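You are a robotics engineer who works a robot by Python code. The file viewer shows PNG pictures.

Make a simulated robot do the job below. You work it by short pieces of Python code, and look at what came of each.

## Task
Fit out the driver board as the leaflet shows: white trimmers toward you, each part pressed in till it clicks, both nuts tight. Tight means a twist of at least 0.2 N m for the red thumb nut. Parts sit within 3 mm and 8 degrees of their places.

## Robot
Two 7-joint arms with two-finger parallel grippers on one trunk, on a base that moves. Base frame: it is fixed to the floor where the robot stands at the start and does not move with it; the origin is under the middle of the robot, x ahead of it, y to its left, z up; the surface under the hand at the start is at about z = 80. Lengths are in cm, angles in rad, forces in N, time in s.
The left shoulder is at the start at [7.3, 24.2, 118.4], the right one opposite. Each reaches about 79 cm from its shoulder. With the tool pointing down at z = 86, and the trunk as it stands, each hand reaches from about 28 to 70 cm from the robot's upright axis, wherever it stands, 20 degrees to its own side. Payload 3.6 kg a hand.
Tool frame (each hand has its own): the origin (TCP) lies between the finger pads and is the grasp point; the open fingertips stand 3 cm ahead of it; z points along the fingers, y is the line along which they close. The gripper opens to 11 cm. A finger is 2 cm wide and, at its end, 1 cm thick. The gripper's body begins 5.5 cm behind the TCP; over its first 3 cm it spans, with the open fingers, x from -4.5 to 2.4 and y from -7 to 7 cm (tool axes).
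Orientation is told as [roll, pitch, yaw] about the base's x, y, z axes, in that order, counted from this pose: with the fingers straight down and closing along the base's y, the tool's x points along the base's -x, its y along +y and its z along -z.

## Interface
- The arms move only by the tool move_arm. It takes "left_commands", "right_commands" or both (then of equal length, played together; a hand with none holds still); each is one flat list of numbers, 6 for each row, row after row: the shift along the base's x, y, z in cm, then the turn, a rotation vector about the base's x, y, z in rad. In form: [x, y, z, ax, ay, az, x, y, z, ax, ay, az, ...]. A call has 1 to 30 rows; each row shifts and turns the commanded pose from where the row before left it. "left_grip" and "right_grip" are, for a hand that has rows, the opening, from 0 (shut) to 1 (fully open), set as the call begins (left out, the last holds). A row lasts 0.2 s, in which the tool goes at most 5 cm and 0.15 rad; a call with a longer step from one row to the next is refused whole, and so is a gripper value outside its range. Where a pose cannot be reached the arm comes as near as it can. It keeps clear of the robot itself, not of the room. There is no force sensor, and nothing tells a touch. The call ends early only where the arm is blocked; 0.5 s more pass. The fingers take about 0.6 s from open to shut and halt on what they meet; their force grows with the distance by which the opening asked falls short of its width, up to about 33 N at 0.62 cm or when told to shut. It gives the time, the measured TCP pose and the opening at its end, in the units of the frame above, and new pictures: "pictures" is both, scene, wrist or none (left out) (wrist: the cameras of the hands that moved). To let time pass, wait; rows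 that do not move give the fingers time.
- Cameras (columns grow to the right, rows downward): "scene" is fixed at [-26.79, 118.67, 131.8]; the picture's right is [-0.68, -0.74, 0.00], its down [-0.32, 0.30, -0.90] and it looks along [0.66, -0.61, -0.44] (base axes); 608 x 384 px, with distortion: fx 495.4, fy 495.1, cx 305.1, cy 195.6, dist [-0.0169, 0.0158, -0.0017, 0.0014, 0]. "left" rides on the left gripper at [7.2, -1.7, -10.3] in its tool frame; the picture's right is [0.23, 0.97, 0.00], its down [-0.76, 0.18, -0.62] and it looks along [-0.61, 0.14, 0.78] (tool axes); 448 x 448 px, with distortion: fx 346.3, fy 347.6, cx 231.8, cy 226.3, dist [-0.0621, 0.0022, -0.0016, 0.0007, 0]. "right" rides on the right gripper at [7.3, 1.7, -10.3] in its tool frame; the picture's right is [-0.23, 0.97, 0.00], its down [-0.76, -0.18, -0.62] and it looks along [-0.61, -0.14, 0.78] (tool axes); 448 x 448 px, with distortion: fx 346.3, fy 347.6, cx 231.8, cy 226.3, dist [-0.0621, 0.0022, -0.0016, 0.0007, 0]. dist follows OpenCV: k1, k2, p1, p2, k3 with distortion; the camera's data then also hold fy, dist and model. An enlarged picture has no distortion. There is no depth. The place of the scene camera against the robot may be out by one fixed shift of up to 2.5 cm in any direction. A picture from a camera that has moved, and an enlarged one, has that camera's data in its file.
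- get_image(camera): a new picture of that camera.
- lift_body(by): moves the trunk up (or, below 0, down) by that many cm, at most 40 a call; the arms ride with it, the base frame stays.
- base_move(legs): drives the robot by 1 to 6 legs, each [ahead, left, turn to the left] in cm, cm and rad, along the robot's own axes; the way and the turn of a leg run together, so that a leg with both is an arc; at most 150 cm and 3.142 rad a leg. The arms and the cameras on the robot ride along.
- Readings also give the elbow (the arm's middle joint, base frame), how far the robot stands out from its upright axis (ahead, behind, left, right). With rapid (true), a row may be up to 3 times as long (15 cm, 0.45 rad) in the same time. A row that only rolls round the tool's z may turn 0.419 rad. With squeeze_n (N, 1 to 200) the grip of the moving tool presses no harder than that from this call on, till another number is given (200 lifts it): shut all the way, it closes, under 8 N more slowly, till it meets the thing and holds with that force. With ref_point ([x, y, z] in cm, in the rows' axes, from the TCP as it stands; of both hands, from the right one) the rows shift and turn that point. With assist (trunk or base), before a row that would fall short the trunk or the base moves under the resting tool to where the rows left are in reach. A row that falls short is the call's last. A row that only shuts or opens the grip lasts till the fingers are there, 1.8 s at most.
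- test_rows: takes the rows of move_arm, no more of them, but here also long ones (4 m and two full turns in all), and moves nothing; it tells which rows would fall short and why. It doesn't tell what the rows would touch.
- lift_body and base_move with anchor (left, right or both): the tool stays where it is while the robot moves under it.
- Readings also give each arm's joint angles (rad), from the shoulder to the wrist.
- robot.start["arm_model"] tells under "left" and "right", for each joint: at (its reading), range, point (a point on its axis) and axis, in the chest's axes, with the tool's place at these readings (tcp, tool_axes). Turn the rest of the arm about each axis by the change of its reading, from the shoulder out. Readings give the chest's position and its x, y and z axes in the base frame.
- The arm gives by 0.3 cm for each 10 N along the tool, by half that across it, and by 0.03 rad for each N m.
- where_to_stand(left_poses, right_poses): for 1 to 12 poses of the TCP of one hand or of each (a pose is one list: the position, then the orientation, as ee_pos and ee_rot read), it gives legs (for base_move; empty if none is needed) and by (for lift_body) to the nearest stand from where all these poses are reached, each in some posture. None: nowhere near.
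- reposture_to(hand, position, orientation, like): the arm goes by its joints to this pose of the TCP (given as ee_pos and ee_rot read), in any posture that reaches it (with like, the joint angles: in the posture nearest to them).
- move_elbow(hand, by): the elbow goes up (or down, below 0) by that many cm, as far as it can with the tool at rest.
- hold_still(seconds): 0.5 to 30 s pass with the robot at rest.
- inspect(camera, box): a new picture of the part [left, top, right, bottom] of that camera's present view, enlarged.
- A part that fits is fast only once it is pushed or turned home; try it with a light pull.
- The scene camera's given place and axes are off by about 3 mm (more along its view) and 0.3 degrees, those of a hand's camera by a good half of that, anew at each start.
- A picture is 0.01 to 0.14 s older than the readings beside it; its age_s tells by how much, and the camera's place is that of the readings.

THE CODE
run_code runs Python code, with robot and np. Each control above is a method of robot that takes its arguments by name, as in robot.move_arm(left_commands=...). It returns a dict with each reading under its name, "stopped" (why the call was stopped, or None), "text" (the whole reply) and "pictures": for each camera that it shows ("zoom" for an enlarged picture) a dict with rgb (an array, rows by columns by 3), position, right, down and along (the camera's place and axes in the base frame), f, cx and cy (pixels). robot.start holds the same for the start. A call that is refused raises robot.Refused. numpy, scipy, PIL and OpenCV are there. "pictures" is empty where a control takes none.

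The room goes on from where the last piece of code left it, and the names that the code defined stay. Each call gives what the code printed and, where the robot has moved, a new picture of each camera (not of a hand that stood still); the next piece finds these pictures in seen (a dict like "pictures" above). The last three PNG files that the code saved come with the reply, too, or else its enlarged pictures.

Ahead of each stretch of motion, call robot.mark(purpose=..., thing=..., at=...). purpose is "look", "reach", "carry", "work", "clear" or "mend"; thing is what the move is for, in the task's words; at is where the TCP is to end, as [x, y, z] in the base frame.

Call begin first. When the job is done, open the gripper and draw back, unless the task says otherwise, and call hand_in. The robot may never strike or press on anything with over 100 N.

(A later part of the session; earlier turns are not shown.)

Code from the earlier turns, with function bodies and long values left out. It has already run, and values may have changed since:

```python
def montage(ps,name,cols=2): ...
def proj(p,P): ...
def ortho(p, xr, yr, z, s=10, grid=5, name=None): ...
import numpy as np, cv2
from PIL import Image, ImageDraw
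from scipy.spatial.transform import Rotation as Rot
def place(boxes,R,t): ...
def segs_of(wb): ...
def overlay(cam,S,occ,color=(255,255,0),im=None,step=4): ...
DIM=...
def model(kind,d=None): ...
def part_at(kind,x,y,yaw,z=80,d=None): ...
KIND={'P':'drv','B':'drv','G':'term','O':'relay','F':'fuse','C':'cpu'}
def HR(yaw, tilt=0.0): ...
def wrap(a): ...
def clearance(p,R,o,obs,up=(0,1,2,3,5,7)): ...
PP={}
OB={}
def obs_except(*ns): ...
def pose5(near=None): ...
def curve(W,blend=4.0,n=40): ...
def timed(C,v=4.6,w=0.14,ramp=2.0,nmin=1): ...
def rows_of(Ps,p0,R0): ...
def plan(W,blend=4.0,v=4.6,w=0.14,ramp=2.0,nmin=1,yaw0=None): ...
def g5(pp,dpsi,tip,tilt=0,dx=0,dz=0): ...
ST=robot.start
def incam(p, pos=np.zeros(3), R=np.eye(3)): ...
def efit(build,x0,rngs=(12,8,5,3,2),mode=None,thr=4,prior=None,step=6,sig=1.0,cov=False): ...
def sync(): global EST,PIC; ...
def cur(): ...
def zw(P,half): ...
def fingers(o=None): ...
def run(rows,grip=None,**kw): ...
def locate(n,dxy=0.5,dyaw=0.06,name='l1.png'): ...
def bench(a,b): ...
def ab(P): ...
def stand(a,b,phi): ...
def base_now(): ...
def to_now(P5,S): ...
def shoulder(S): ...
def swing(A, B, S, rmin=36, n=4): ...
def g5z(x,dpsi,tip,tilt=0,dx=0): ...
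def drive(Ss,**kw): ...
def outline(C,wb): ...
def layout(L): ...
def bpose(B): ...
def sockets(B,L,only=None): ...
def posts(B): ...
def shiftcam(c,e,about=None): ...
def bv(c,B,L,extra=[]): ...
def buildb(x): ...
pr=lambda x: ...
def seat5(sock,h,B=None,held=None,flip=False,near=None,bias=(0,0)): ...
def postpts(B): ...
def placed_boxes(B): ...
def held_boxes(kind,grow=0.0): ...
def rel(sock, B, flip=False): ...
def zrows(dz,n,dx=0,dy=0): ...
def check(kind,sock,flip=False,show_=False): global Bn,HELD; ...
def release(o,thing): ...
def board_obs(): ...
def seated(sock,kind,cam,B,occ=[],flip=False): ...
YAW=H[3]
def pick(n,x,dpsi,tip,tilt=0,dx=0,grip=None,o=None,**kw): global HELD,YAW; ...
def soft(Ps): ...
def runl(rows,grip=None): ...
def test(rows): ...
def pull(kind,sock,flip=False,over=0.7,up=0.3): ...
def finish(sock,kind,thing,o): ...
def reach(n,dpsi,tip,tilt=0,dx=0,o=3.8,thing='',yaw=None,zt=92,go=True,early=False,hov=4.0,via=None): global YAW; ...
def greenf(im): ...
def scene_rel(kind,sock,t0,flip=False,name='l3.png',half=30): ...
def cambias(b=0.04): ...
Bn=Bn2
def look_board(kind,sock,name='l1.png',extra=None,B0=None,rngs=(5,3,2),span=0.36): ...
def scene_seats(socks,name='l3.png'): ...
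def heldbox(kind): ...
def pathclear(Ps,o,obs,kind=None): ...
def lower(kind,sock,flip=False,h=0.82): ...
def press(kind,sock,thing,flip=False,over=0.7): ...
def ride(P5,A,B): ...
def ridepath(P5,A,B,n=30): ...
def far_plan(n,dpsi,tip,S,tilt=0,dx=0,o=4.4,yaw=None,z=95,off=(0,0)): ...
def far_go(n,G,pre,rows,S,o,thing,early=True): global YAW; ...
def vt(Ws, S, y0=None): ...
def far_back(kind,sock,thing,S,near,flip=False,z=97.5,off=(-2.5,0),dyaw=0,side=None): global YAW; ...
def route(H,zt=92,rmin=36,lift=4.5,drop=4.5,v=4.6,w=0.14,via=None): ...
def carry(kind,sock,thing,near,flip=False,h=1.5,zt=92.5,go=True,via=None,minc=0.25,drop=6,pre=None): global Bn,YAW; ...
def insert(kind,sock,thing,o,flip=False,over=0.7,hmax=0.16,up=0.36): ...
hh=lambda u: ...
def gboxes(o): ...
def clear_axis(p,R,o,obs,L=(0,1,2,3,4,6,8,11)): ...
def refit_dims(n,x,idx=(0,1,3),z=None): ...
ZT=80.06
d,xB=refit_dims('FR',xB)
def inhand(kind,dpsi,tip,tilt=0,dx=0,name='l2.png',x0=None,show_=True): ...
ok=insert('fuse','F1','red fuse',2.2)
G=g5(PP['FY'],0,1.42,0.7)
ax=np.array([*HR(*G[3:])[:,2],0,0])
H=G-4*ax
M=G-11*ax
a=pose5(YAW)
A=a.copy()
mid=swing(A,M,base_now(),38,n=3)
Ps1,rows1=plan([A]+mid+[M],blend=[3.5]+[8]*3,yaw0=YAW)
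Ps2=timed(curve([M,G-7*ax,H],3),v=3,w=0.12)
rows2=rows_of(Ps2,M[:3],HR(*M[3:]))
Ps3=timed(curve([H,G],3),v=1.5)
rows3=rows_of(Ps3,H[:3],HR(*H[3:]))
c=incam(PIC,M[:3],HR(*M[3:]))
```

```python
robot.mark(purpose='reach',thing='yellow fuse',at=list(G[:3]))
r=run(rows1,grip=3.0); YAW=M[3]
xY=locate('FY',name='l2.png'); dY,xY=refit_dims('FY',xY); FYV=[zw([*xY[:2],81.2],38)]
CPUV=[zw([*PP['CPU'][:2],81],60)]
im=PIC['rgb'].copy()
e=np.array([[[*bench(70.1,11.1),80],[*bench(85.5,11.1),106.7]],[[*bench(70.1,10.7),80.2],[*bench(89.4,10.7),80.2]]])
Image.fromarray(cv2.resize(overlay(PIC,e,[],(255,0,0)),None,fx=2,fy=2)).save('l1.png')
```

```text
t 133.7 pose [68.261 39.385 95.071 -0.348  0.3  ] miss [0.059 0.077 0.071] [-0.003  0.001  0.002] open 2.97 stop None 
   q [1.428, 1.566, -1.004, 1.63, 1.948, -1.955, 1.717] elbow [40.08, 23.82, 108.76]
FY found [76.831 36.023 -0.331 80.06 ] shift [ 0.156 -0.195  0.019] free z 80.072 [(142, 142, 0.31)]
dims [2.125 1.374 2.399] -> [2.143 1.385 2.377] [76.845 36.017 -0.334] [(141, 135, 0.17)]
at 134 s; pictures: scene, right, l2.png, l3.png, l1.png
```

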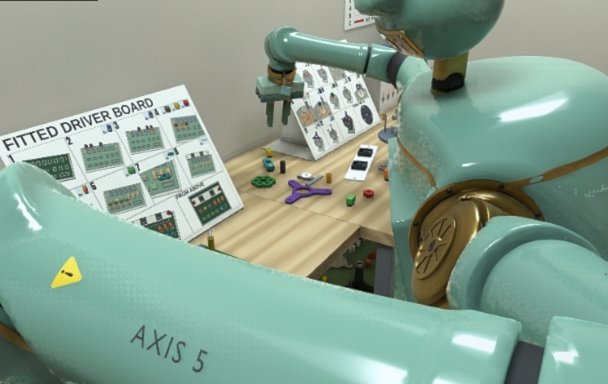

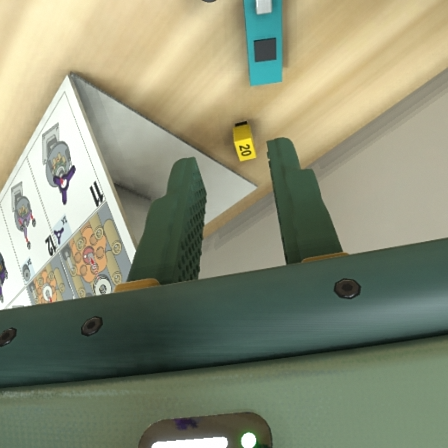

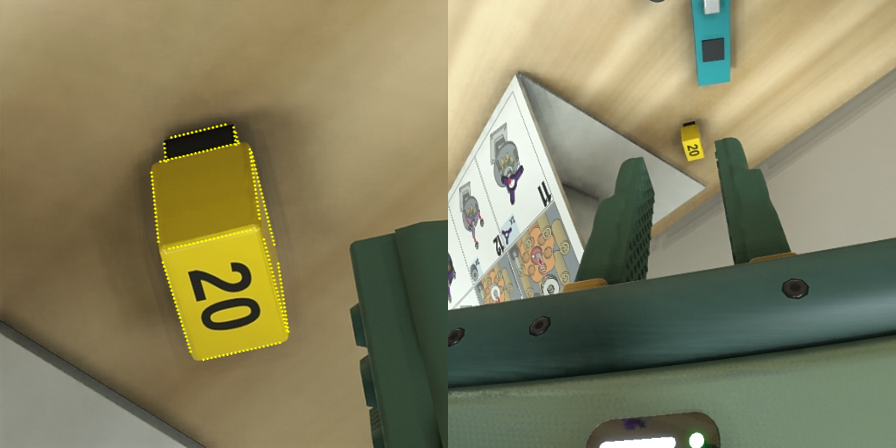

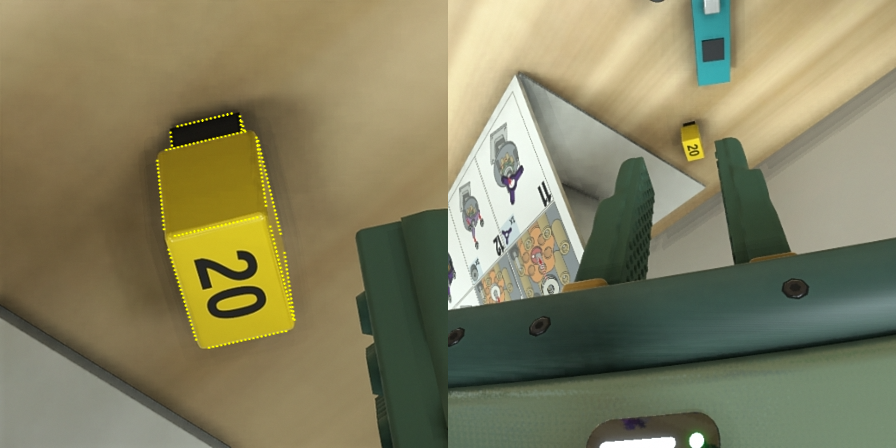

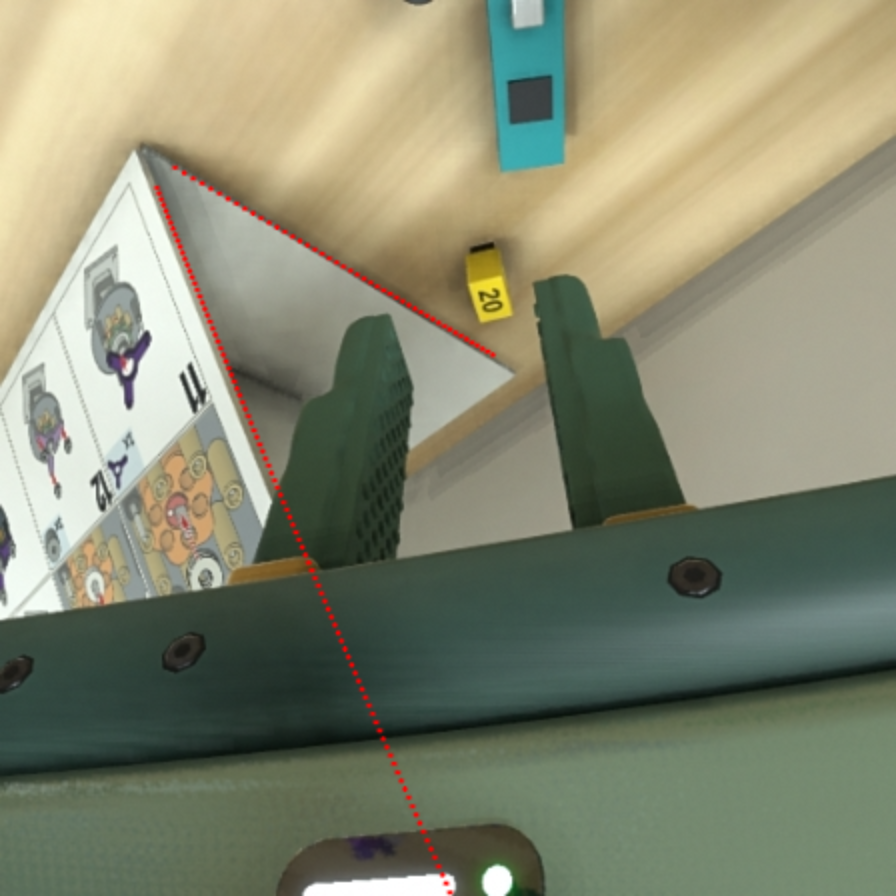

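```python
DIM['fuse']=list((np.array(DIM['fuse'])+dY)/2); PP['FY']=xY[:3].copy(); PP['FY'][2]=-0.335
G=g5(PP['FY'],0,1.42,0.7); G[2]+=ZT-80; ax=np.array([*HR(*G[3:])[:,2],0,0]); H=G-3.5*ax
Ps,rows=plan([G-7*ax,H],blend=3,v=3,w=0.12,yaw0=YAW); Ps,rows=soft(Ps); print(test(rows),pathclear(Ps,3,OB),clear_axis(G[:3],HR(*G[3:]),3.0,obs_except('FY')))
r=run(rows); YAW=H[3]
xY2=locate('FY',name='l2.png'); dY2,_=refit_dims('FY',xY2); FYV.append(zw([*xY[:2],81.2],42))
```

```text
every row is in reach (2.06, 'FY', 2, 7.0) [('leaf2', (0.83, 4, 0)), ('black0', (2.4, 6, 0)), ('CPU', (2.65, 3, 0))]
t 135.5 pose [72.736 37.321 86.322 -0.338  0.701] miss [-0.155 -0.072 -0.13 ] [ 0.002 -0.001 -0.003] open 2.97 stop None 
   q [1.222, 1.6, -1.21, 1.709, 1.206, -1.306, 1.766] elbow [39.66, 23.25, 107.97]
FY found [76.781 36.014 -0.335 80.062] shift [-0.064 -0.003 -0.   ] free z 80.076 [(179, 177, 0.39)]
dims [2.134 1.38  2.388] -> [2.179 1.374 2.378] [76.803 36.007 -0.336] [(176, 169, 0.25)]
at 136 s; pictures: scene, right, l2.png, l3.png
```

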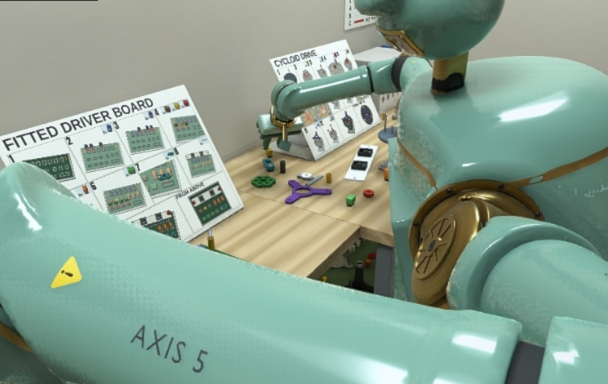

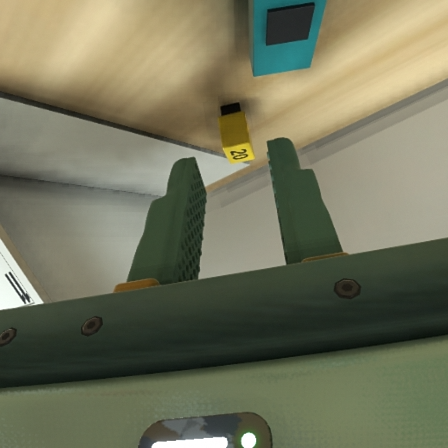

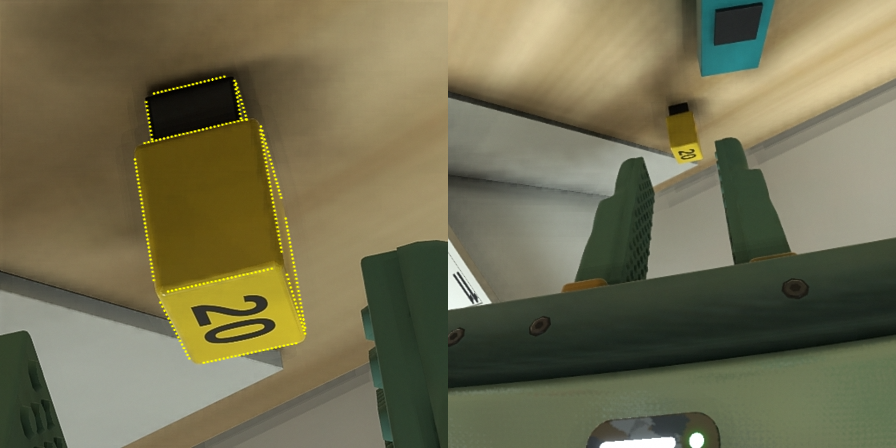

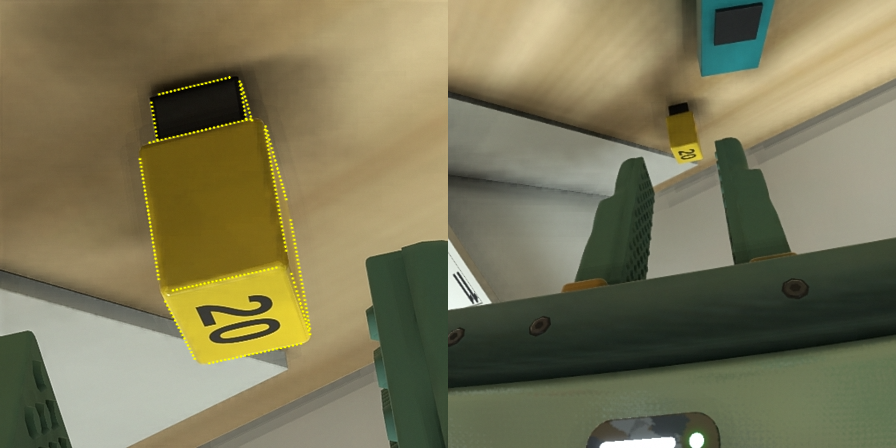

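```python
DIM['fuse']=list(dY2); xY=np.array([76.803,36.007,-0.335,ZT])
G=g5z(xY,0,1.42,0.7); G[3]=-0.335
Ps,rows=plan([G-1.8*ax,G],v=1.4,blend=1.2,ramp=1.5,yaw0=YAW); c=pathclear(Ps,3.0,obs_except('FY')); print(len(rows),c,test(rows)); assert c[0]>0.5
run(rows); YAW=G[3]; x_open=locate('FY',name='l3.png')
run(np.zeros(6),grip=0); OB.pop('FY'); HELD=inhand('fuse',0,1.42,0.7)
print('world',EST[0]+EST[1]@HELD[1])
def preY(H):
    a=pose5(YAW); A=a-8*ax; A[2]+=2; B=H.copy(); B[2]=93
    mid=swing(A,B,base_now(),36,n=3)
    return plan([A]+mid+[B,H],blend=[5]+[8]*3+[4],yaw0=YAW)
Ps,rows=carry('fuse','F2','yellow fuse',1.84,flip=True,go=False,pre=preY)
```

```text
4 (0.82, 'leaf2', 4, 3.0) every row is in reach
t 136.7 pose [75.001 36.75  83.923 -0.336  0.7  ] miss [0.023 0.108 0.148] [ 0.002 -0.001 -0.001] open 2.97 stop None 
   q [1.196, 1.532, -1.222, 1.569, 1.162, -1.21, 1.7] elbow [40.9, 24.38, 106.53]
FY found [76.836 36.053 -0.335 80.072] shift [-0.009  0.036  0.   ] free z 80.121 [(172, 168, 0.38)]
t 137.4 pose [75.036 36.678 83.929 -0.331  0.701] miss [ 0.036 -0.072  0.006] [-0.    -0.001  0.005] open 1.28 stop None 
   q [1.194, 1.534, -1.222, 1.571, 1.162, -1.204, 1.691] elbow [40.61, 24.42, 106.25]
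in hand [ 0.117  0.025  0.011  0.001 -0.     0.   ] [(95, 93, 0.26)]
world [76.8   36.106 80.132]
[31.774 91.083 86.879  1.84   0.7  ] 22 every row is in reach (0.8, 'leaf2', 4, 0.3) [('placed', (2.3, 0)), ('posts', (6.28, 0)), ('leaf1', (11.78, 4))]
at 137 s; pictures: scene, right, l3.png, l2.png
```

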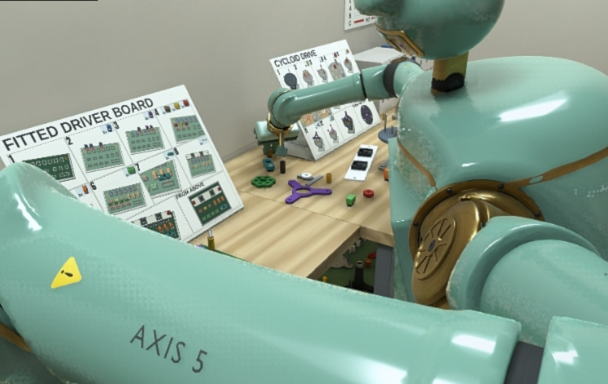

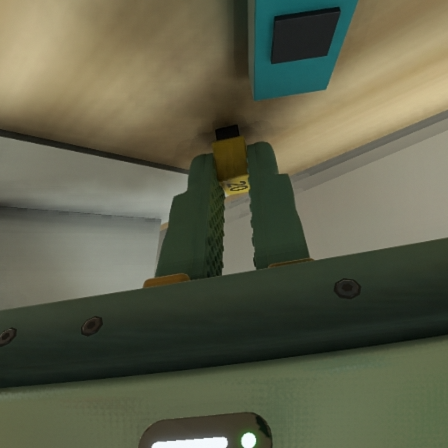

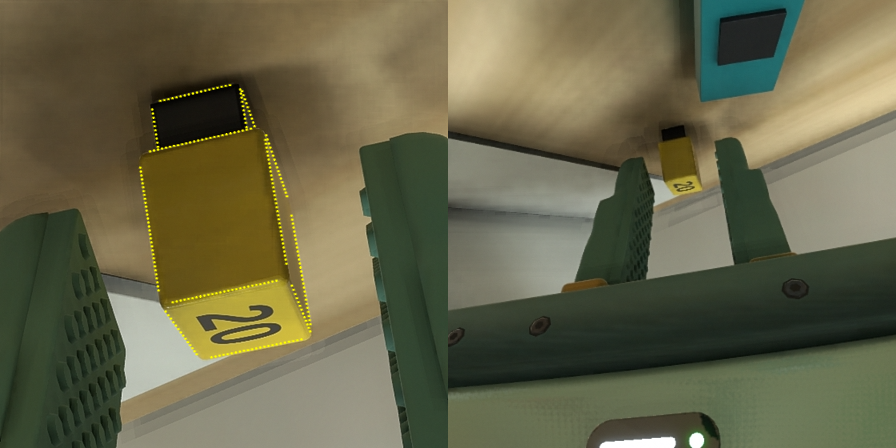

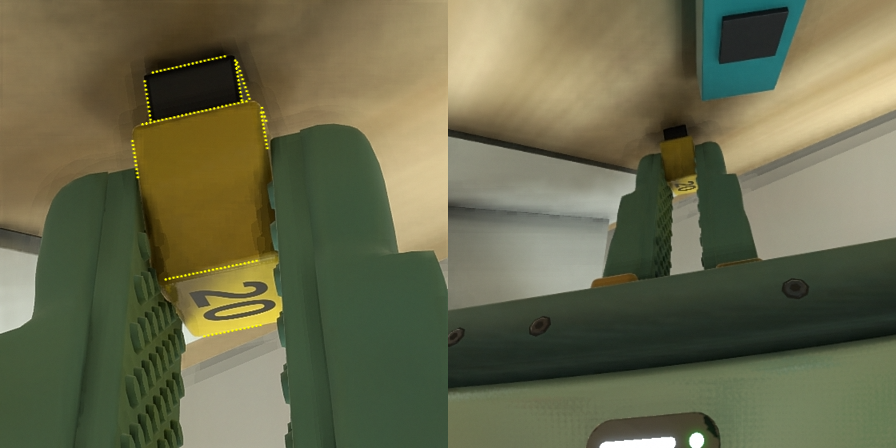

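```python
HELD_Y=HELD
carry('fuse','F2','yellow fuse',1.84,flip=True,pre=preY)
```

```text
[31.774 91.083 86.879  1.84   0.7  ] 22 every row is in reach (0.8, 'leaf2', 4, 0.3) [('placed', (2.3, 0)), ('posts', (6.28, 0)), ('leaf1', (11.78, 4))]
t 142.2 pose [31.608 91.043 86.807  1.839  0.706] miss [-0.166 -0.04  -0.072] [ 0.007 -0.002 -0.001] open 1.28 stop None 
   q [1.358, 0.501, -1.262, 1.981, 1.412, -1.299, 0.614] elbow [46.11, 52.78, 95.82]
in hand [ 0.001  0.004 -0.001  0.     0.001  0.   ] [(94, 93, 0.34)]
board d [-0.169  0.045 -0.001  0.02 ] [0. 0.] sd [0.005 0.013 0.001 0.01 ] [(120, 119, 0.68), (130, 121, 0.28), (159, 154, 0.63)]
rel [-0.016 -0.062  1.418] [ 0.005 -0.004  0.   ]
at 142 s; pictures: scene, right, l2.png, l1.png
```

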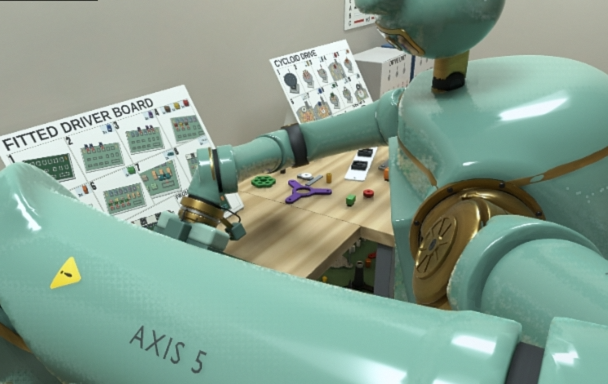

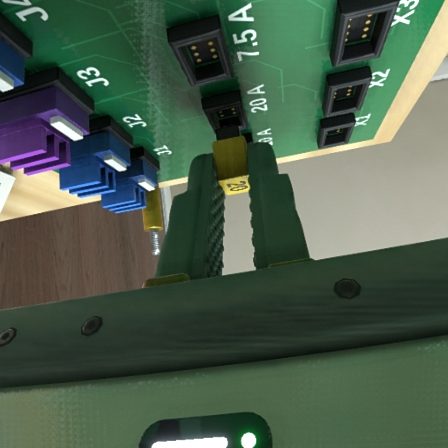

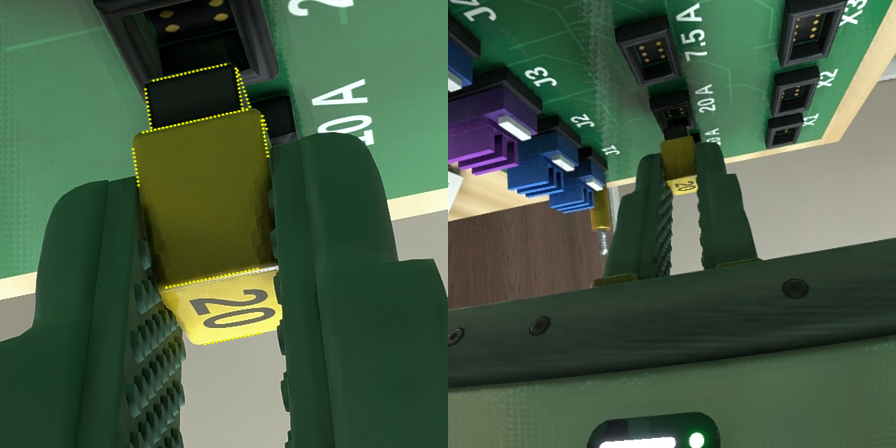

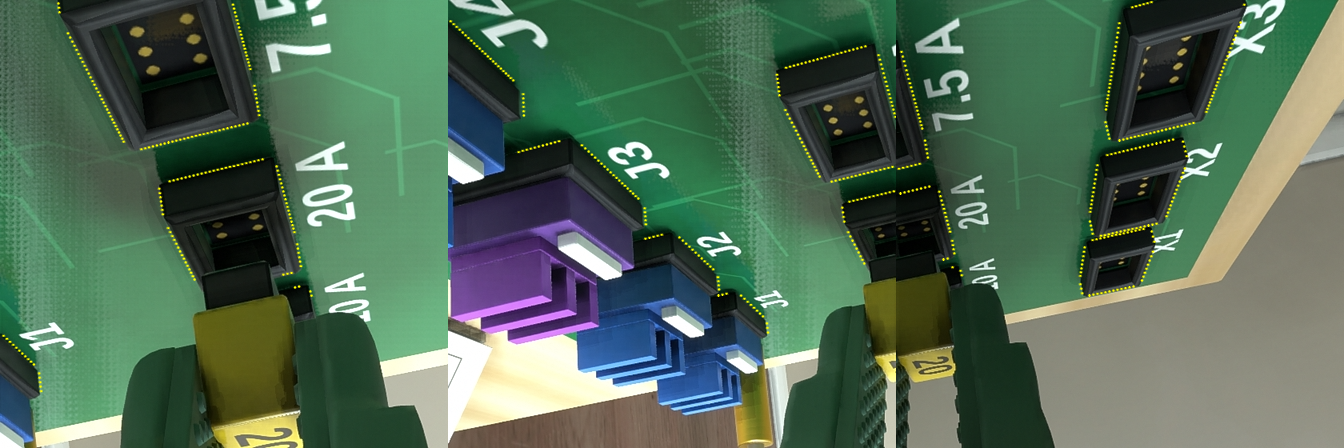

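```python
ok=insert('fuse','F2','yellow fuse',2.3,flip=True,over=0.6,up=0.3); print(ok)
```

```text
correction [ 0.018  0.047 -0.559 -0.    -0.005]
t 144.1 pose [31.782 90.997 85.468  1.843  0.709] miss [ 0.156 -0.092  0.67 ] [0.007 0.004 0.004] open 1.28 stop None 
   q [1.326, 0.501, -1.269, 1.962, 1.388, -1.267, 0.579] elbow [45.62, 52.64, 94.85]
in hand [-0.005  0.002  0.004  0.     0.001  0.   ] [(93, 59, 0.23)]
board d [-0.032  0.045  0.    -0.003] [0.005 0.001] sd [0.004 0.014 0.001 0.009] [(100, 99, 0.93), (143, 130, 0.26), (183, 177, 0.54)]
rel [-0.014 -0.097  0.082] [0.003 0.002 0.002]
t 144.8 pose [31.727 91.081 85.547  1.843  0.693] miss [-0.055  0.083 -0.821] [-0.016 -0.    -0.   ] open 1.28 stop None 
   q [1.339, 0.497, -1.272, 1.96, 1.405, -1.286, 0.592] elbow [45.8, 53.01, 95.69]
in hand [ 0.004  0.    -0.001  0.     0.     0.   ] [(94, 60, 0.23)]
board d [-0.087  0.075  0.     0.07 ] [0.001 0.002] sd [0.004 0.014 0.001 0.009] [(101, 101, 0.87), (137, 122, 0.23), (183, 180, 0.55)]
rel [-0.016 -0.108  0.077] [-0.01   0.004  0.002]
t 145.4 pose [31.964 91.28  85.562  1.844  0.696] miss [0.237 0.199 0.015] [ 0.004 -0.005  0.001] open 2.28 stop None 
   q [1.34, 0.496, -1.271, 1.958, 1.401, -1.286, 0.59] elbow [45.8, 53.01, 95.69]
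board d [ 0.04   0.158 -0.    -0.044] [0.003 0.001] sd [0.005 0.014 0.001 0.009] [(98, 94, 0.91), (123, 109, 0.24), (193, 184, 0.57)]
seated F2 [-0.008 -0.011  0.049 -0.002  0.007  0.002] [(144, 140, 0.17)] hand [ 0.136 -0.016  0.202]
True
at 145 s; pictures: scene, right, l1.png
```

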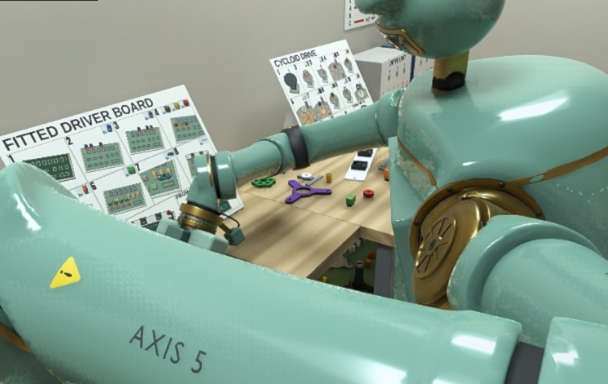

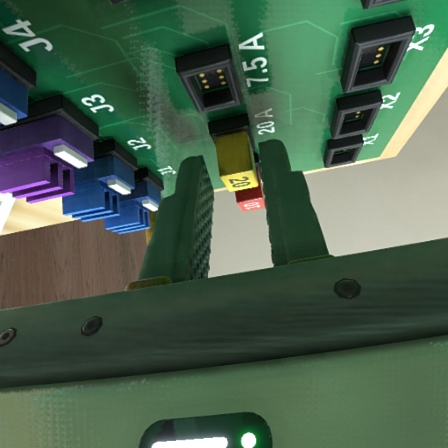

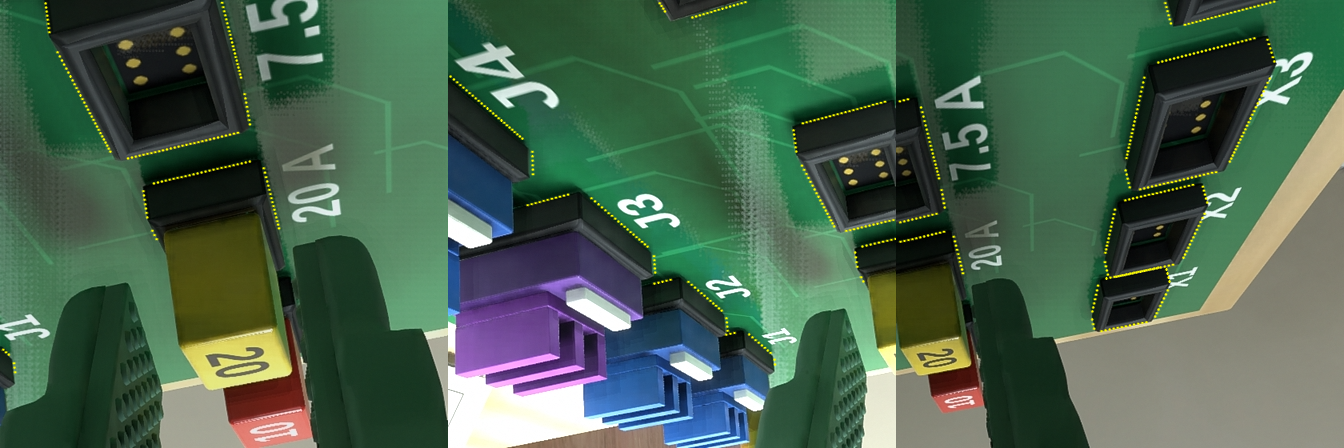

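```python
OPT={'FB':(2.6,3.4,1.2),'O1':(2.8,3.8,1.5),'O2':(2.8,3.8,1.5),'O3':(2.8,3.8,1.5),'G1':(2.8,3.6,1.1),'G2':(2.8,3.6,1.1),'G3':(2.8,3.6,1.1),'G4':(2.8,3.6,1.1),'CPU':(3.4,7.2,0.9)}
for n,(o1,o2,tip) in OPT.items():
    for d,o in ((0,o1),(-np.pi,o1),(np.pi/2,o2),(-np.pi/2,o2)):
        s=''
        for tl in (-0.12,0,0.12):
            w=g5(PP[n],d,tip,tl); c=clearance(w[:3],HR(*w[3:]),o,obs_except(n))[0]; s+=' | %.2f %s %s'%(tl,c[0],c[1])
        print(n,'d %.2f psi %.2f'%(d,wrap(w[3])),s)
```

```text
FB d 0.00 psi 1.94  | -0.12 silver1 (0.83, 0) | 0.00 silver1 (0.83, 0) | 0.12 silver1 (0.8, 0)
FB d -3.14 psi -1.21  | -0.12 silver1 (0.8, 2) | 0.00 silver1 (0.83, 2) | 0.12 silver1 (0.83, 2)
FB d 1.57 psi -2.78  | -0.12 silver1 (-0.23, 2) | 0.00 silver1 (-0.15, 2) | 0.12 silver1 (-0.22, 2)
FB d -1.57 psi 0.37  | -0.12 silver1 (-0.22, 0) | 0.00 silver1 (-0.15, 0) | 0.12 silver1 (-0.23, 0)
O1 d 0.00 psi 1.82  | -0.12 pins (0.13, 6) | 0.00 disc (0.75, 4) | 0.12 pins (0.28, 4)
O1 d -3.14 psi -1.32  | -0.12 pins (0.01, 5) | 0.00 pins (0.1, 5) | 0.12 pins (1.02, 5)
O1 d 1.57 psi -2.90  | -0.12 pins (-1.5, 4) | 0.00 disc (-0.76, 3) | 0.12 disc (-0.75, 3)
O1 d -1.57 psi 0.25  | -0.12 disc (-0.75, 1) | 0.00 disc (-0.76, 1) | 0.12 pins (-1.5, 4)
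O2 d 0.00 psi 2.24  | -0.12 black1 (-0.48, 2) | 0.00 black1 (-0.48, 2) | 0.12 black1 (-0.48, 2)
O2 d -3.14 psi -0.91  | -0.12 black1 (-0.48, 0) | 0.00 black1 (-0.48, 0) | 0.12 black1 (-0.48, 0)
O2 d 1.57 psi -2.48  | -0.12 black1 (0.58, 2) | 0.00 black1 (0.79, 2) | 0.12 black1 (0.79, 2)
O2 d -1.57 psi 0.66  | -0.12 black1 (0.79, 0) | 0.00 black1 (0.79, 0) | 0.12 black1 (0.58, 0)
O3 d 0.00 psi -1.14  | -0.12 black1 (2.24, 2) | 0.00 black1 (2.22, 3) | 0.12 black1 (1.88, 3)
O3 d -3.14 psi 2.01  | -0.12 black1 (1.88, 1) | 0.00 black1 (2.22, 1) | 0.12 black1 (2.24, 0)
O3 d 1.57 psi 0.44  | -0.12 black1 (0.33, 2) | 0.00 black1 (0.33, 2) | 0.12 black1 (0.33, 2)
O3 d -1.57 psi -2.71  | -0.12 black1 (0.33, 0) | 0.00 black1 (0.33, 0) | 0.12 black1 (0.33, 0)
G1 d 0.00 psi 1.93  | -0.12 N1 (3.77, 2) | 0.00 N1 (3.76, 2) | 0.12 N1 (3.7, 2)
G1 d -3.14 psi -1.21  | -0.12 N1 (3.7, 0) | 0.00 N1 (3.76, 0) | 0.12 N1 (3.77, 0)
G1 d 1.57 psi -2.79  | -0.12 N1 (2.09, 2) | 0.00 N1 (2.11, 2) | 0.12 N1 (2.11, 2)
G1 d -1.57 psi 0.36  | -0.12 N1 (2.11, 0) | 0.00 N1 (2.11, 0) | 0.12 N1 (2.09, 0)
G2 d 0.00 psi 1.67  | -0.12 disc (-0.01, 4) | 0.00 disc (0.35, 4) | 0.12 disc (0.18, 4)
G2 d -3.14 psi -1.47  | -0.12 disc (0.18, 4) | 0.00 disc (0.35, 4) | 0.12 disc (-0.01, 4)
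G2 d 1.57 psi -3.04  | -0.12 pins (0.78, 6) | 0.00 pins (-0.79, 6) | 0.12 pins (-1.35, 6)
G2 d -1.57 psi 0.10  | -0.12 disc (0.45, 5) | 0.00 disc (1.05, 5) | 0.12 disc (1.7, 5)
G3 d 0.00 psi 3.07  | -0.12 pins (-0.35, 4) | 0.00 disc (0.35, 4) | 0.12 disc (0.17, 4)
G3 d -3.14 psi -0.07  | -0.12 disc (0.17, 4) | 0.00 disc (0.35, 4) | 0.12 pins (-0.35, 4)
G3 d 1.57 psi -1.64  | -0.12 disc (2.39, 4) | 0.00 disc (1.33, 4) | 0.12 disc (0.28, 4)
G3 d -1.57 psi 1.50  | -0.12 disc (0.28, 4) | 0.00 disc (1.05, 5) | 0.12 disc (1.59, 5)
G4 d 0.00 psi 1.54  | -0.12 O3 (2.22, 1) | 0.00 O3 (2.4, 1) | 0.12 O3 (2.58, 1)
G4 d -3.14 psi -1.60  | -0.12 O3 (2.58, 3) | 0.00 O3 (2.4, 3) | 0.12 O3 (2.22, 3)
G4 d 1.57 psi 3.11  | -0.12 silver1 (1.21, 0) | 0.00 silver1 (1.23, 0) | 0.12 silver1 (1.23, 0)
G4 d -1.57 psi -0.03  | -0.12 silver1 (1.23, 2) | 0.00 silver1 (1.23, 2) | 0.12 silver1 (1.21, 2)
CPU d 0.00 psi 2.68  | -0.12 black0 (1.92, 3) | 0.00 leaf2 (1.19, 6) | 0.12 leaf2 (0.67, 6)
CPU d -3.14 psi -0.46  | -0.12 black0 (2.39, 0) | 0.00 black0 (2.27, 1) | 0.12 black0 (1.92, 1)
CPU d 1.57 psi -2.03  | -0.12 black0 (0.83, 1) | 0.00 black0 (1.17, 1) | 0.12 black0 (1.27, 0)
CPU d -1.57 psi 1.11  | -0.12 black0 (1.27, 2) | 0.00 black0 (1.17, 3) | 0.12 black0 (0.83, 3)
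at 145 s; pictures: none, as the robot has not moved
```

```python
SC_=stand(8,44.5,24.5)
G,pre,rows,t=far_plan('FB',-np.pi,1.2,SC_,o=2.8,off=(-1.5,0),z=97.5); assert t.startswith('every')
```

```text
G [ 41.547 -11.026  84.26   -1.205   0.   ] r 49.4 pre ab [37.208 -9.034] 29 every row is in reach arm (0.34, 'pins', 0, 20.0) ride (6.98, 'pins', 2, 0.0) grasp [('silver1', (0.86, 2)), ('brass1', (1.62, 2)), ('black1', (4.22, 3))]
at 145 s; pictures: scene
```

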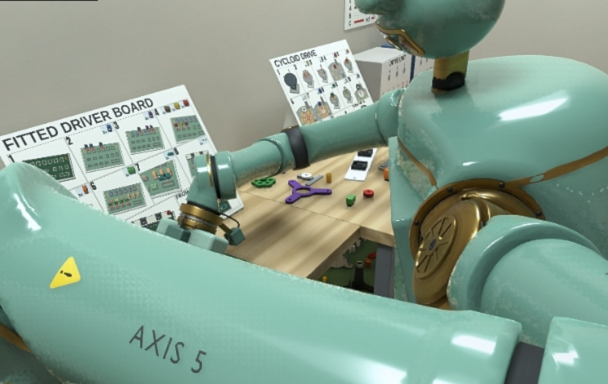

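```python
FIX=np.array([46.1,14.4])
def arch(W,zf=100.5):
    out=[]
    for w in W:
        w=w.copy(); w[2]=max(w[2],zf-0.4*max(0,np.linalg.norm(w[:2]-FIX)-13)); out.append(w)
    return out
def route(H,zt=92,rmin=36,lift=4.5,drop=4.5,v=4.6,w=0.14,via=None,zf=100.5):
    a=pose5(YAW); B=H.copy(); B[2]=max(zt,H[2]+drop)
    if a[2]>zt+2: A=a.copy(); pre=[]; bl=[]
    else: A=a.copy(); A[2]=max(zt,a[2]+lift); pre=[A]; bl=[3.5]
    mid=arch(swing(A,B,base_now(),rmin,n=6),zf) if via is None else via
    return plan(pre+mid+[B,H],blend=bl+[8]*len(mid)+[4],v=v,w=w,yaw0=YAW)
def far_plan(n,dpsi,tip,S,tilt=0,dx=0,o=4.4,yaw=None,z=95,off=(0,0)):
    G=g5(PP[n],dpsi,tip,tilt,dx); G[2]+=ZT-80
    if yaw is not None: G[3]=yaw+wrap(G[3]-yaw)
    Q=G.copy(); Q[2]=z; Q[:2]+=bench(*off); pre=to_now(Q,S); B=base_now()
    a=pose5(YAW); A=a.copy(); A[2]=92.5
    mid=arch(swing(A,pre,B,36,n=6))
    Ps,rows=plan([A]+mid+[pre],blend=[3.5]+[8]*6,yaw0=YAW)
    g=to_now(G,S); t=test(np.vstack([rows,rows_of([g],pre[:3],HR(*pre[3:]))]))
    print('G',G,'r',np.linalg.norm(G[:2]-shoulder(S)).round(1),'pre ab',ab(pre),len(rows),t,'arm',pathclear(Ps[1:],o,OB),'ride',pathclear(ridepath(pre,B,S),o,OB),'grasp',clearance(G[:3],HR(*G[3:]),o,obs_except(n)))
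    return G,pre,rows,t
G,pre,rows,t=far_plan('FB',-np.pi,1.2,SC_,o=2.8,off=(0,0),z=98); assert t.startswith('every')
Ps=np.cumsum(rows[:,:3],0)+cur()[0]; print(Ps[-12:])
```

```text
G [ 41.547 -11.026  84.26   -1.205   0.   ] r 49.4 pre ab [38.708 -9.035] 29 every row is in reach arm (2.72, 'pins', 0, 19.7) ride (5.86, 'pins', 2, 0.0) grasp [('silver1', (0.86, 2)), ('brass1', (1.62, 2)), ('black1', (4.22, 3))]
[[ 51.131  34.946  97.394]
 [ 49.67   30.84   98.156]
 [ 47.598  27.026  99.029]
 [ 45.345  23.369  99.814]
 [ 43.295  20.286 100.309]
 [ 41.511  17.873 100.497]
 [ 40.146  15.617 100.4  ]
 [ 39.391  12.786 100.066]
 [ 39.154   9.461  99.532]
 [ 39.354   5.717  98.83 ]
 [ 39.605   2.814  98.264]
 [ 39.722   1.459  98.   ]]
at 145 s; pictures: scene
```

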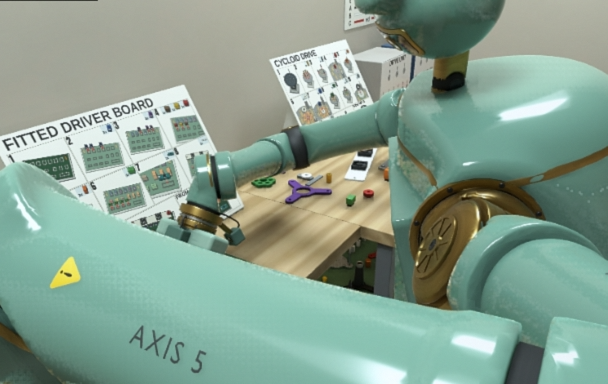

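```python
def swing(A,B,S,rmin=36,n=4):
    sh=shoulder(S); da,db=A[:2]-sh,B[:2]-sh; ra,rb=np.linalg.norm(da),np.linalg.norm(db); aa=np.arctan2(da[1],da[0]); d=wrap(np.arctan2(db[1],db[0])-aa)
    ts=np.linspace(0,1,101); Q=[]
    for t in ts:
        u=np.array([np.cos(aa+d*t),np.sin(aa+d*t)]); e=db-da; den=u[0]*e[1]-u[1]*e[0]
        rl=(da[0]*e[1]-da[1]*e[0])/den if abs(den)>1e-6 else ra+(rb-ra)*t
        Q.append(sh+u*max(rl,min(rmin,ra+(rb-ra)*t)))
    Q=np.array(Q); s=np.concatenate([[0],np.cumsum(np.linalg.norm(np.diff(Q,axis=0),axis=1))]); s/=s[-1]+1e-9; out=[]
    for t in np.linspace(0,1,n+2)[1:-1]:
        w=A+(B-A)*t; w[:2]=[np.interp(t,s,Q[:,0]),np.interp(t,s,Q[:,1])]; out.append(w)
    return out
G,pre,rows,t=far_plan('FB',-np.pi,1.2,SC_,o=2.8,off=(0,0),z=98); assert t.startswith('every')
xB=far_go('FB',G,pre,rows,SC_,2.8,'brown fuse')
def footprint(x,dpsi,o,name='l3.png',z=81.3,dx=0):
    im=ortho(PIC,(x[0]-6,x[0]+6),(x[1]-6,x[1]+6),z,s=50,grid=0); R=HR(x[2]+dpsi)
    for s in (-1,1):
        P=np.array([[x[0],x[1],0]])+np.array([[a+dx,s*(o/2+b),0] for a,b in ((-1,0),(1,0),(1,1),(-1,1))])@R.T
        cv2.polylines(im,[np.int32(np.stack([(x[1]+6-P[:,1])*50,(x[0]+6-P[:,0])*50],1))],True,(255,0,0),1)
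    Image.fromarray(im).save(name)
footprint(xB,-np.pi,2.8)
```

```text
G [ 41.547 -11.026  84.26   -1.205   0.   ] r 49.4 pre ab [38.708 -9.035] 26 every row is in reach arm (2.72, 'pins', 2, 19.7) ride (5.86, 'pins', 2, 0.0) grasp [('silver1', (0.86, 2)), ('brass1', (1.62, 2)), ('black1', (4.22, 3))]
t 151.2 pose [39.361  1.305 98.136 -1.212  0.001] miss [-0.361 -0.153  0.136] [-0.002  0.004 -0.006] open 2.77 stop None 
   q [1.888, 2.429, -1.244, 1.365, 2.412, -2.484, 1.78] elbow [15.54, 14.69, 107.81]
t 152.8 legs [[-6.619, -10.768, 0.001]] base [-4.42 45.3   0.69] ab [ 7.644 44.869] phi 24.3 stop None pose [ 41.185 -10.924  98.305  -1.209   0.002] out [41.6, 28.9, 60.4, 77.0]
6 every row is in reach (2.94, 'FB', 2, 5.0)
t 155.0 pose [ 41.579 -11.144  88.06   -1.211  -0.003] miss [ 0.033 -0.118 -0.2  ] [ 0.004 -0.002 -0.005] open 2.77 stop None 
   q [2.243, 2.459, -1.445, 1.388, 2.08, -2.403, 1.66] elbow [17.99, 3.68, 99.52]
FB found [ 41.662 -11.105   1.925  80.057] shift [ 0.115 -0.079 -0.012] free z 79.96 [(167, 164, 0.29)]
at 155 s; pictures: scene, right, left, l1.png, l3.png
```

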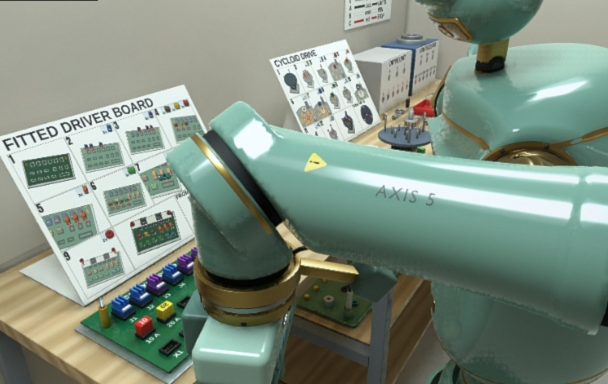

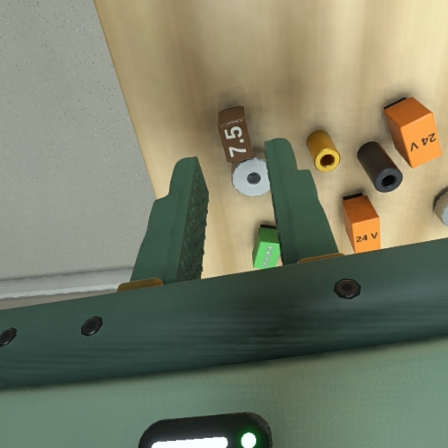

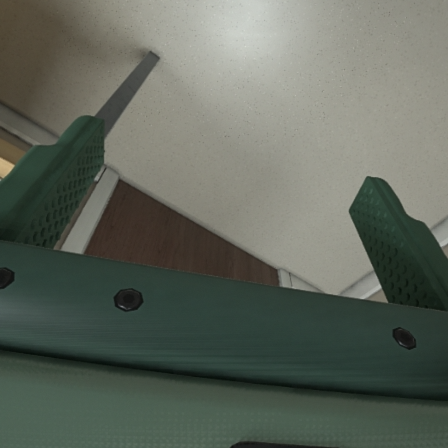

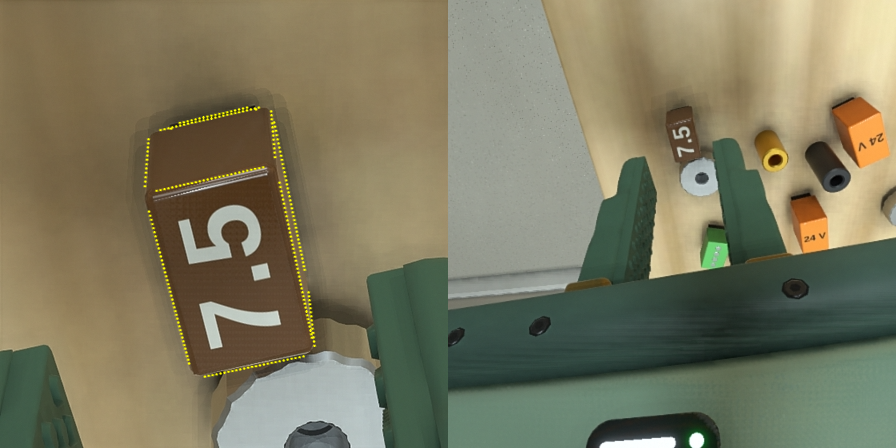

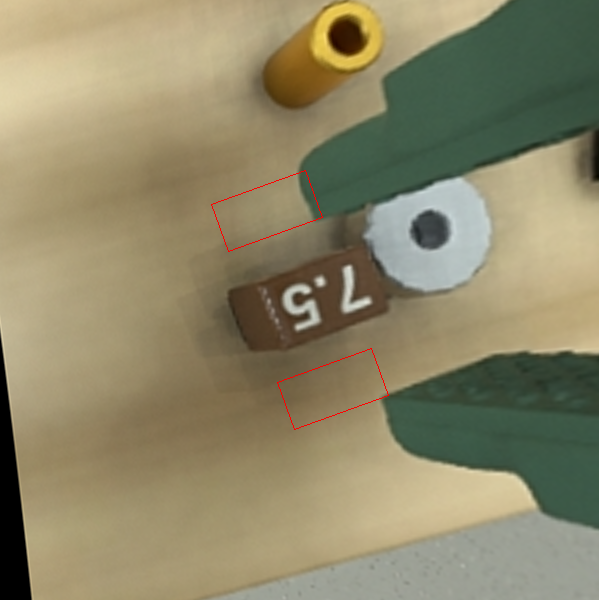

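```python
def arm_pts(P,S,dz=9):
    sh=np.array([*shoulder(S),108.2]); R=HR(P[3],P[4]); w=P[:3]-19*R[:,2]; ez=min(P[2]+dz,108)
    l1=np.sqrt(max(31.4**2-(sh[2]-ez)**2,1)); l2=np.sqrt(max(29.5**2-(w[2]-ez)**2,1)); d=w[:2]-sh[:2]; r_=np.linalg.norm(d)
    a=np.arctan2(d[1],d[0])-np.arccos(np.clip((l1*l1+r_*r_-l2*l2)/(2*l1*r_),-1,1))
    e=np.array([sh[0]+l1*np.cos(a),sh[1]+l1*np.sin(a),ez]); t=np.linspace(0,1,16)[:,None]
    return np.vstack([sh+(e-sh)*t,e+(w-e)*t]),e
def armclear(Ps,S=None,dz=9):
    S=base_now() if S is None else S; Q=np.vstack([OB['pins'][::3],OB['leaf1'],OB['leaf2']]); best=(99,)
    from scipy.spatial import cKDTree
    tr=cKDTree(Q)
    for i,P in enumerate(Ps):
        d=tr.query(arm_pts(P,S,dz)[0])[0].min()-5.3
        if d<best[0]: best=(round(float(d),1),i)
    return best
print(arm_pts(pose5(YAW),base_now(),11.5)[1],ST['right_elbow'])
def arch(W,zf=101.5):
    out=[]
    for w in W:
        w=w.copy(); A,e=arm_pts(w,base_now()); d=min(np.linalg.norm(A[8:,:2]-FIX,axis=1).min(),np.linalg.norm(w[:2]-FIX))
        w[2]=max(w[2],zf-0.5*max(0,d-12)); out.append(w)
    return out
def route(H,zt=92,rmin=36,lift=4.5,drop=4.5,v=4.6,w=0.14,via=None,zf=101.5):
    a=pose5(YAW); B=H.copy(); B[2]=max(zt,H[2]+drop)
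    if a[2]>zt+2: A=a.copy(); pre=[]; bl=[]
    else: A=a.copy(); A[2]=max(zt,a[2]+lift); pre=[A]; bl=[3.5]
    mid=arch(swing(A,B,base_now(),rmin,n=7),zf) if via is None else via
    # no steep steps next to the ends
    if pre: A[2]=max(A[2],mid[0][2]-0.45*np.linalg.norm((mid[0]-A)[:2]))
    B[2]=max(B[2],mid[-1][2]-0.45*np.linalg.norm((mid[-1]-B)[:2]))
    Ps,rows=plan(pre+mid+[B,H],blend=bl+[8]*len(mid)+[4],v=v,w=w,yaw0=YAW); print('arm links',armclear(Ps)); return Ps,rows
DIM['fuse'][0]=2.15
pick('FB',xB,-np.pi,1.2)
assert 1.1<ST['right_opening']<1.45
Ps,rows=carry('fuse','F3','brown fuse',1.84,go=False,zt=93); print(np.array([[*ab(p),*p[2:4]] for p in Ps]))
```

```text
[17.073  3.391 99.56 ] [17.99, 3.68, 99.52]
4 (0.78, 'silver1', 2, 3.0) every row is in reach
t 156.2 pose [ 41.764 -11.104  84.417  -1.209   0.   ] miss [0.102 0.001 0.16 ] [-0.002  0.004  0.008] open 2.77 stop None 
   q [2.358, 2.48, -1.508, 1.381, 1.951, -2.365, 1.6] elbow [18.35, 4.21, 96.46]
t 156.8 pose [ 41.785 -11.071  84.406  -1.209   0.001] miss [ 0.021  0.034 -0.011] [-0.001  0.     0.   ] open 1.31 stop None 
   q [2.354, 2.478, -1.506, 1.381, 1.953, -2.365, 1.602] elbow [18.35, 4.21, 96.46]
in hand [-0.02   0.028  0.026  0.    -0.001  0.001] [(66, 66, 0.44)]
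opening 1.31
arm links (8.3, 15)
[32.406 88.8   87.306  1.84  -0.001] 31 every row is in reach (0.36, 'silver1', 9, 0.0) [('placed', (2.14, 2)), ('posts', (8.48, 5)), ('leaf1', (13.39, 0))]
[[ 37.405 -21.666  85.963  -1.209]
 [ 37.405 -21.666  89.3    -1.209]
 [ 37.487 -21.195  93.684  -1.196]
 [ 38.054 -17.938  96.488  -1.107]
 [ 38.766 -13.941  98.308  -0.997]
 [ 40.103 -10.014  99.887  -0.878]
 [ 42.496  -6.436 100.94   -0.75 ]
 [ 45.836  -3.545 101.327  -0.624]
 [ 49.314  -0.774 101.424  -0.5  ]
 [ 52.503   2.325 101.481  -0.377]
 [ 55.381   5.717 101.5    -0.255]
 [ 57.871   9.401 101.5    -0.132]
 [ 59.874  13.37  101.5    -0.009]
 [ 61.358  17.562 101.5     0.114]
 [ 62.312  21.905 101.5     0.236]
 [ 62.71   26.333 101.5     0.359]
 [ 62.541  30.777 101.5     0.482]
 [ 61.826  35.16  101.328   0.603]
 [ 60.582  39.369 100.629   0.725]
 [ 58.869  43.292  99.434   0.843]
 [ 56.896  46.979  97.917   0.958]
 [ 55.201  50.842  96.508   1.078]
 [ 53.902  54.914  95.28    1.204]
 [ 53.074  59.167  94.286   1.333]
 [ 52.802  63.555  93.63    1.462]
 [ 53.074  67.982  93.32    1.588]
 [ 53.777  72.374  93.292   1.709]
 [ 54.478  76.401  92.041   1.82 ]
 [ 54.61   77.158  88.863   1.84 ]
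 [ 54.61   77.158  87.773   1.84 ]
 [ 54.61   77.158  87.306   1.84 ]]
at 157 s; pictures: scene, right, l2.png
```

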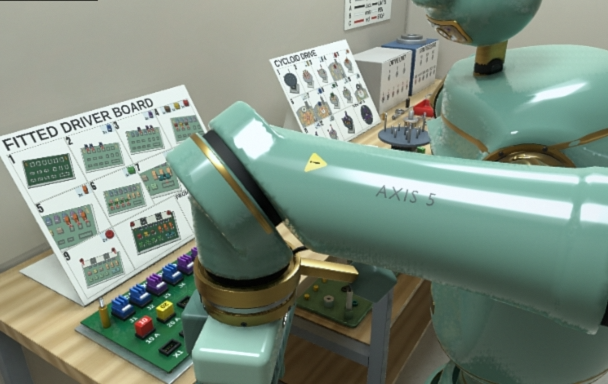

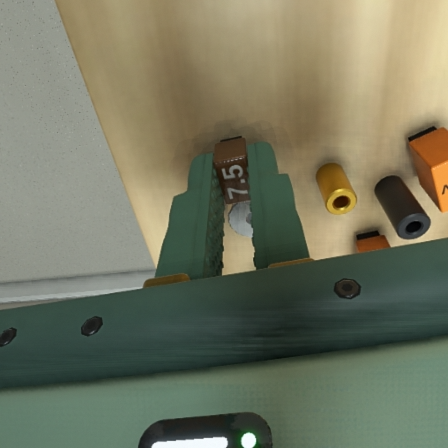

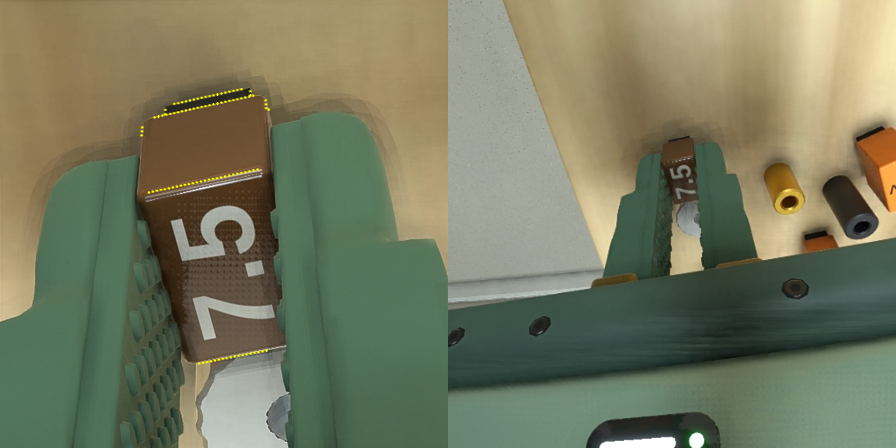

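```python
_plan=plan
def plan(W,blend=4.0,v=4.6,w=0.14,ramp=2.0,nmin=1,yaw0=None):
    Ps,rows=_plan(W,blend,v,w,ramp,nmin,yaw0)
    if len(rows)>29 and v>=4.6:
        for vv,ww,rr in ((4.75,0.143,2.0),(4.75,0.143,1.5),(4.78,0.1435,1.0)):
            P2,r2=_plan(W,blend,vv,ww,rr,nmin,yaw0)
            if len(r2)<=29 and np.linalg.norm(r2[:,:3],axis=1).max()<4.99 and np.linalg.norm(r2[:,3:],axis=1).max()<0.1499: return P2,r2
    return Ps,rows
carry('fuse','F3','brown fuse',1.84,zt=93)
```

```text
arm links (8.4, 14)
[32.406 88.8   87.306  1.84  -0.001] 30 every row is in reach (0.36, 'silver1', 9, 0.0) [('placed', (2.14, 2)), ('posts', (8.48, 5)), ('leaf1', (13.39, 0))]
t 163.4 pose [32.104 88.793 87.241  1.838  0.002] miss [-0.302 -0.008 -0.065] [ 0.001  0.006 -0.002] open 1.31 stop None 
   q [1.56, -0.269, -1.138, 0.901, 1.848, -2.231, 0.709] elbow [34.72, 60.14, 101.69]
in hand [-0.013  0.002 -0.007 -0.     0.001  0.   ] [(65, 61, 0.27)]
board d [-0.002 -0.033 -0.001  0.01 ] [ 0. -0.] sd [0.006 0.006 0.001 0.014] [(34, 28, 0.29), (153, 143, 0.29), (174, 172, 0.29)]
rel [-0.311  0.126  1.433] [ 0.001  0.006 -0.002]
at 163 s; pictures: scene, right, l2.png, l1.png
```

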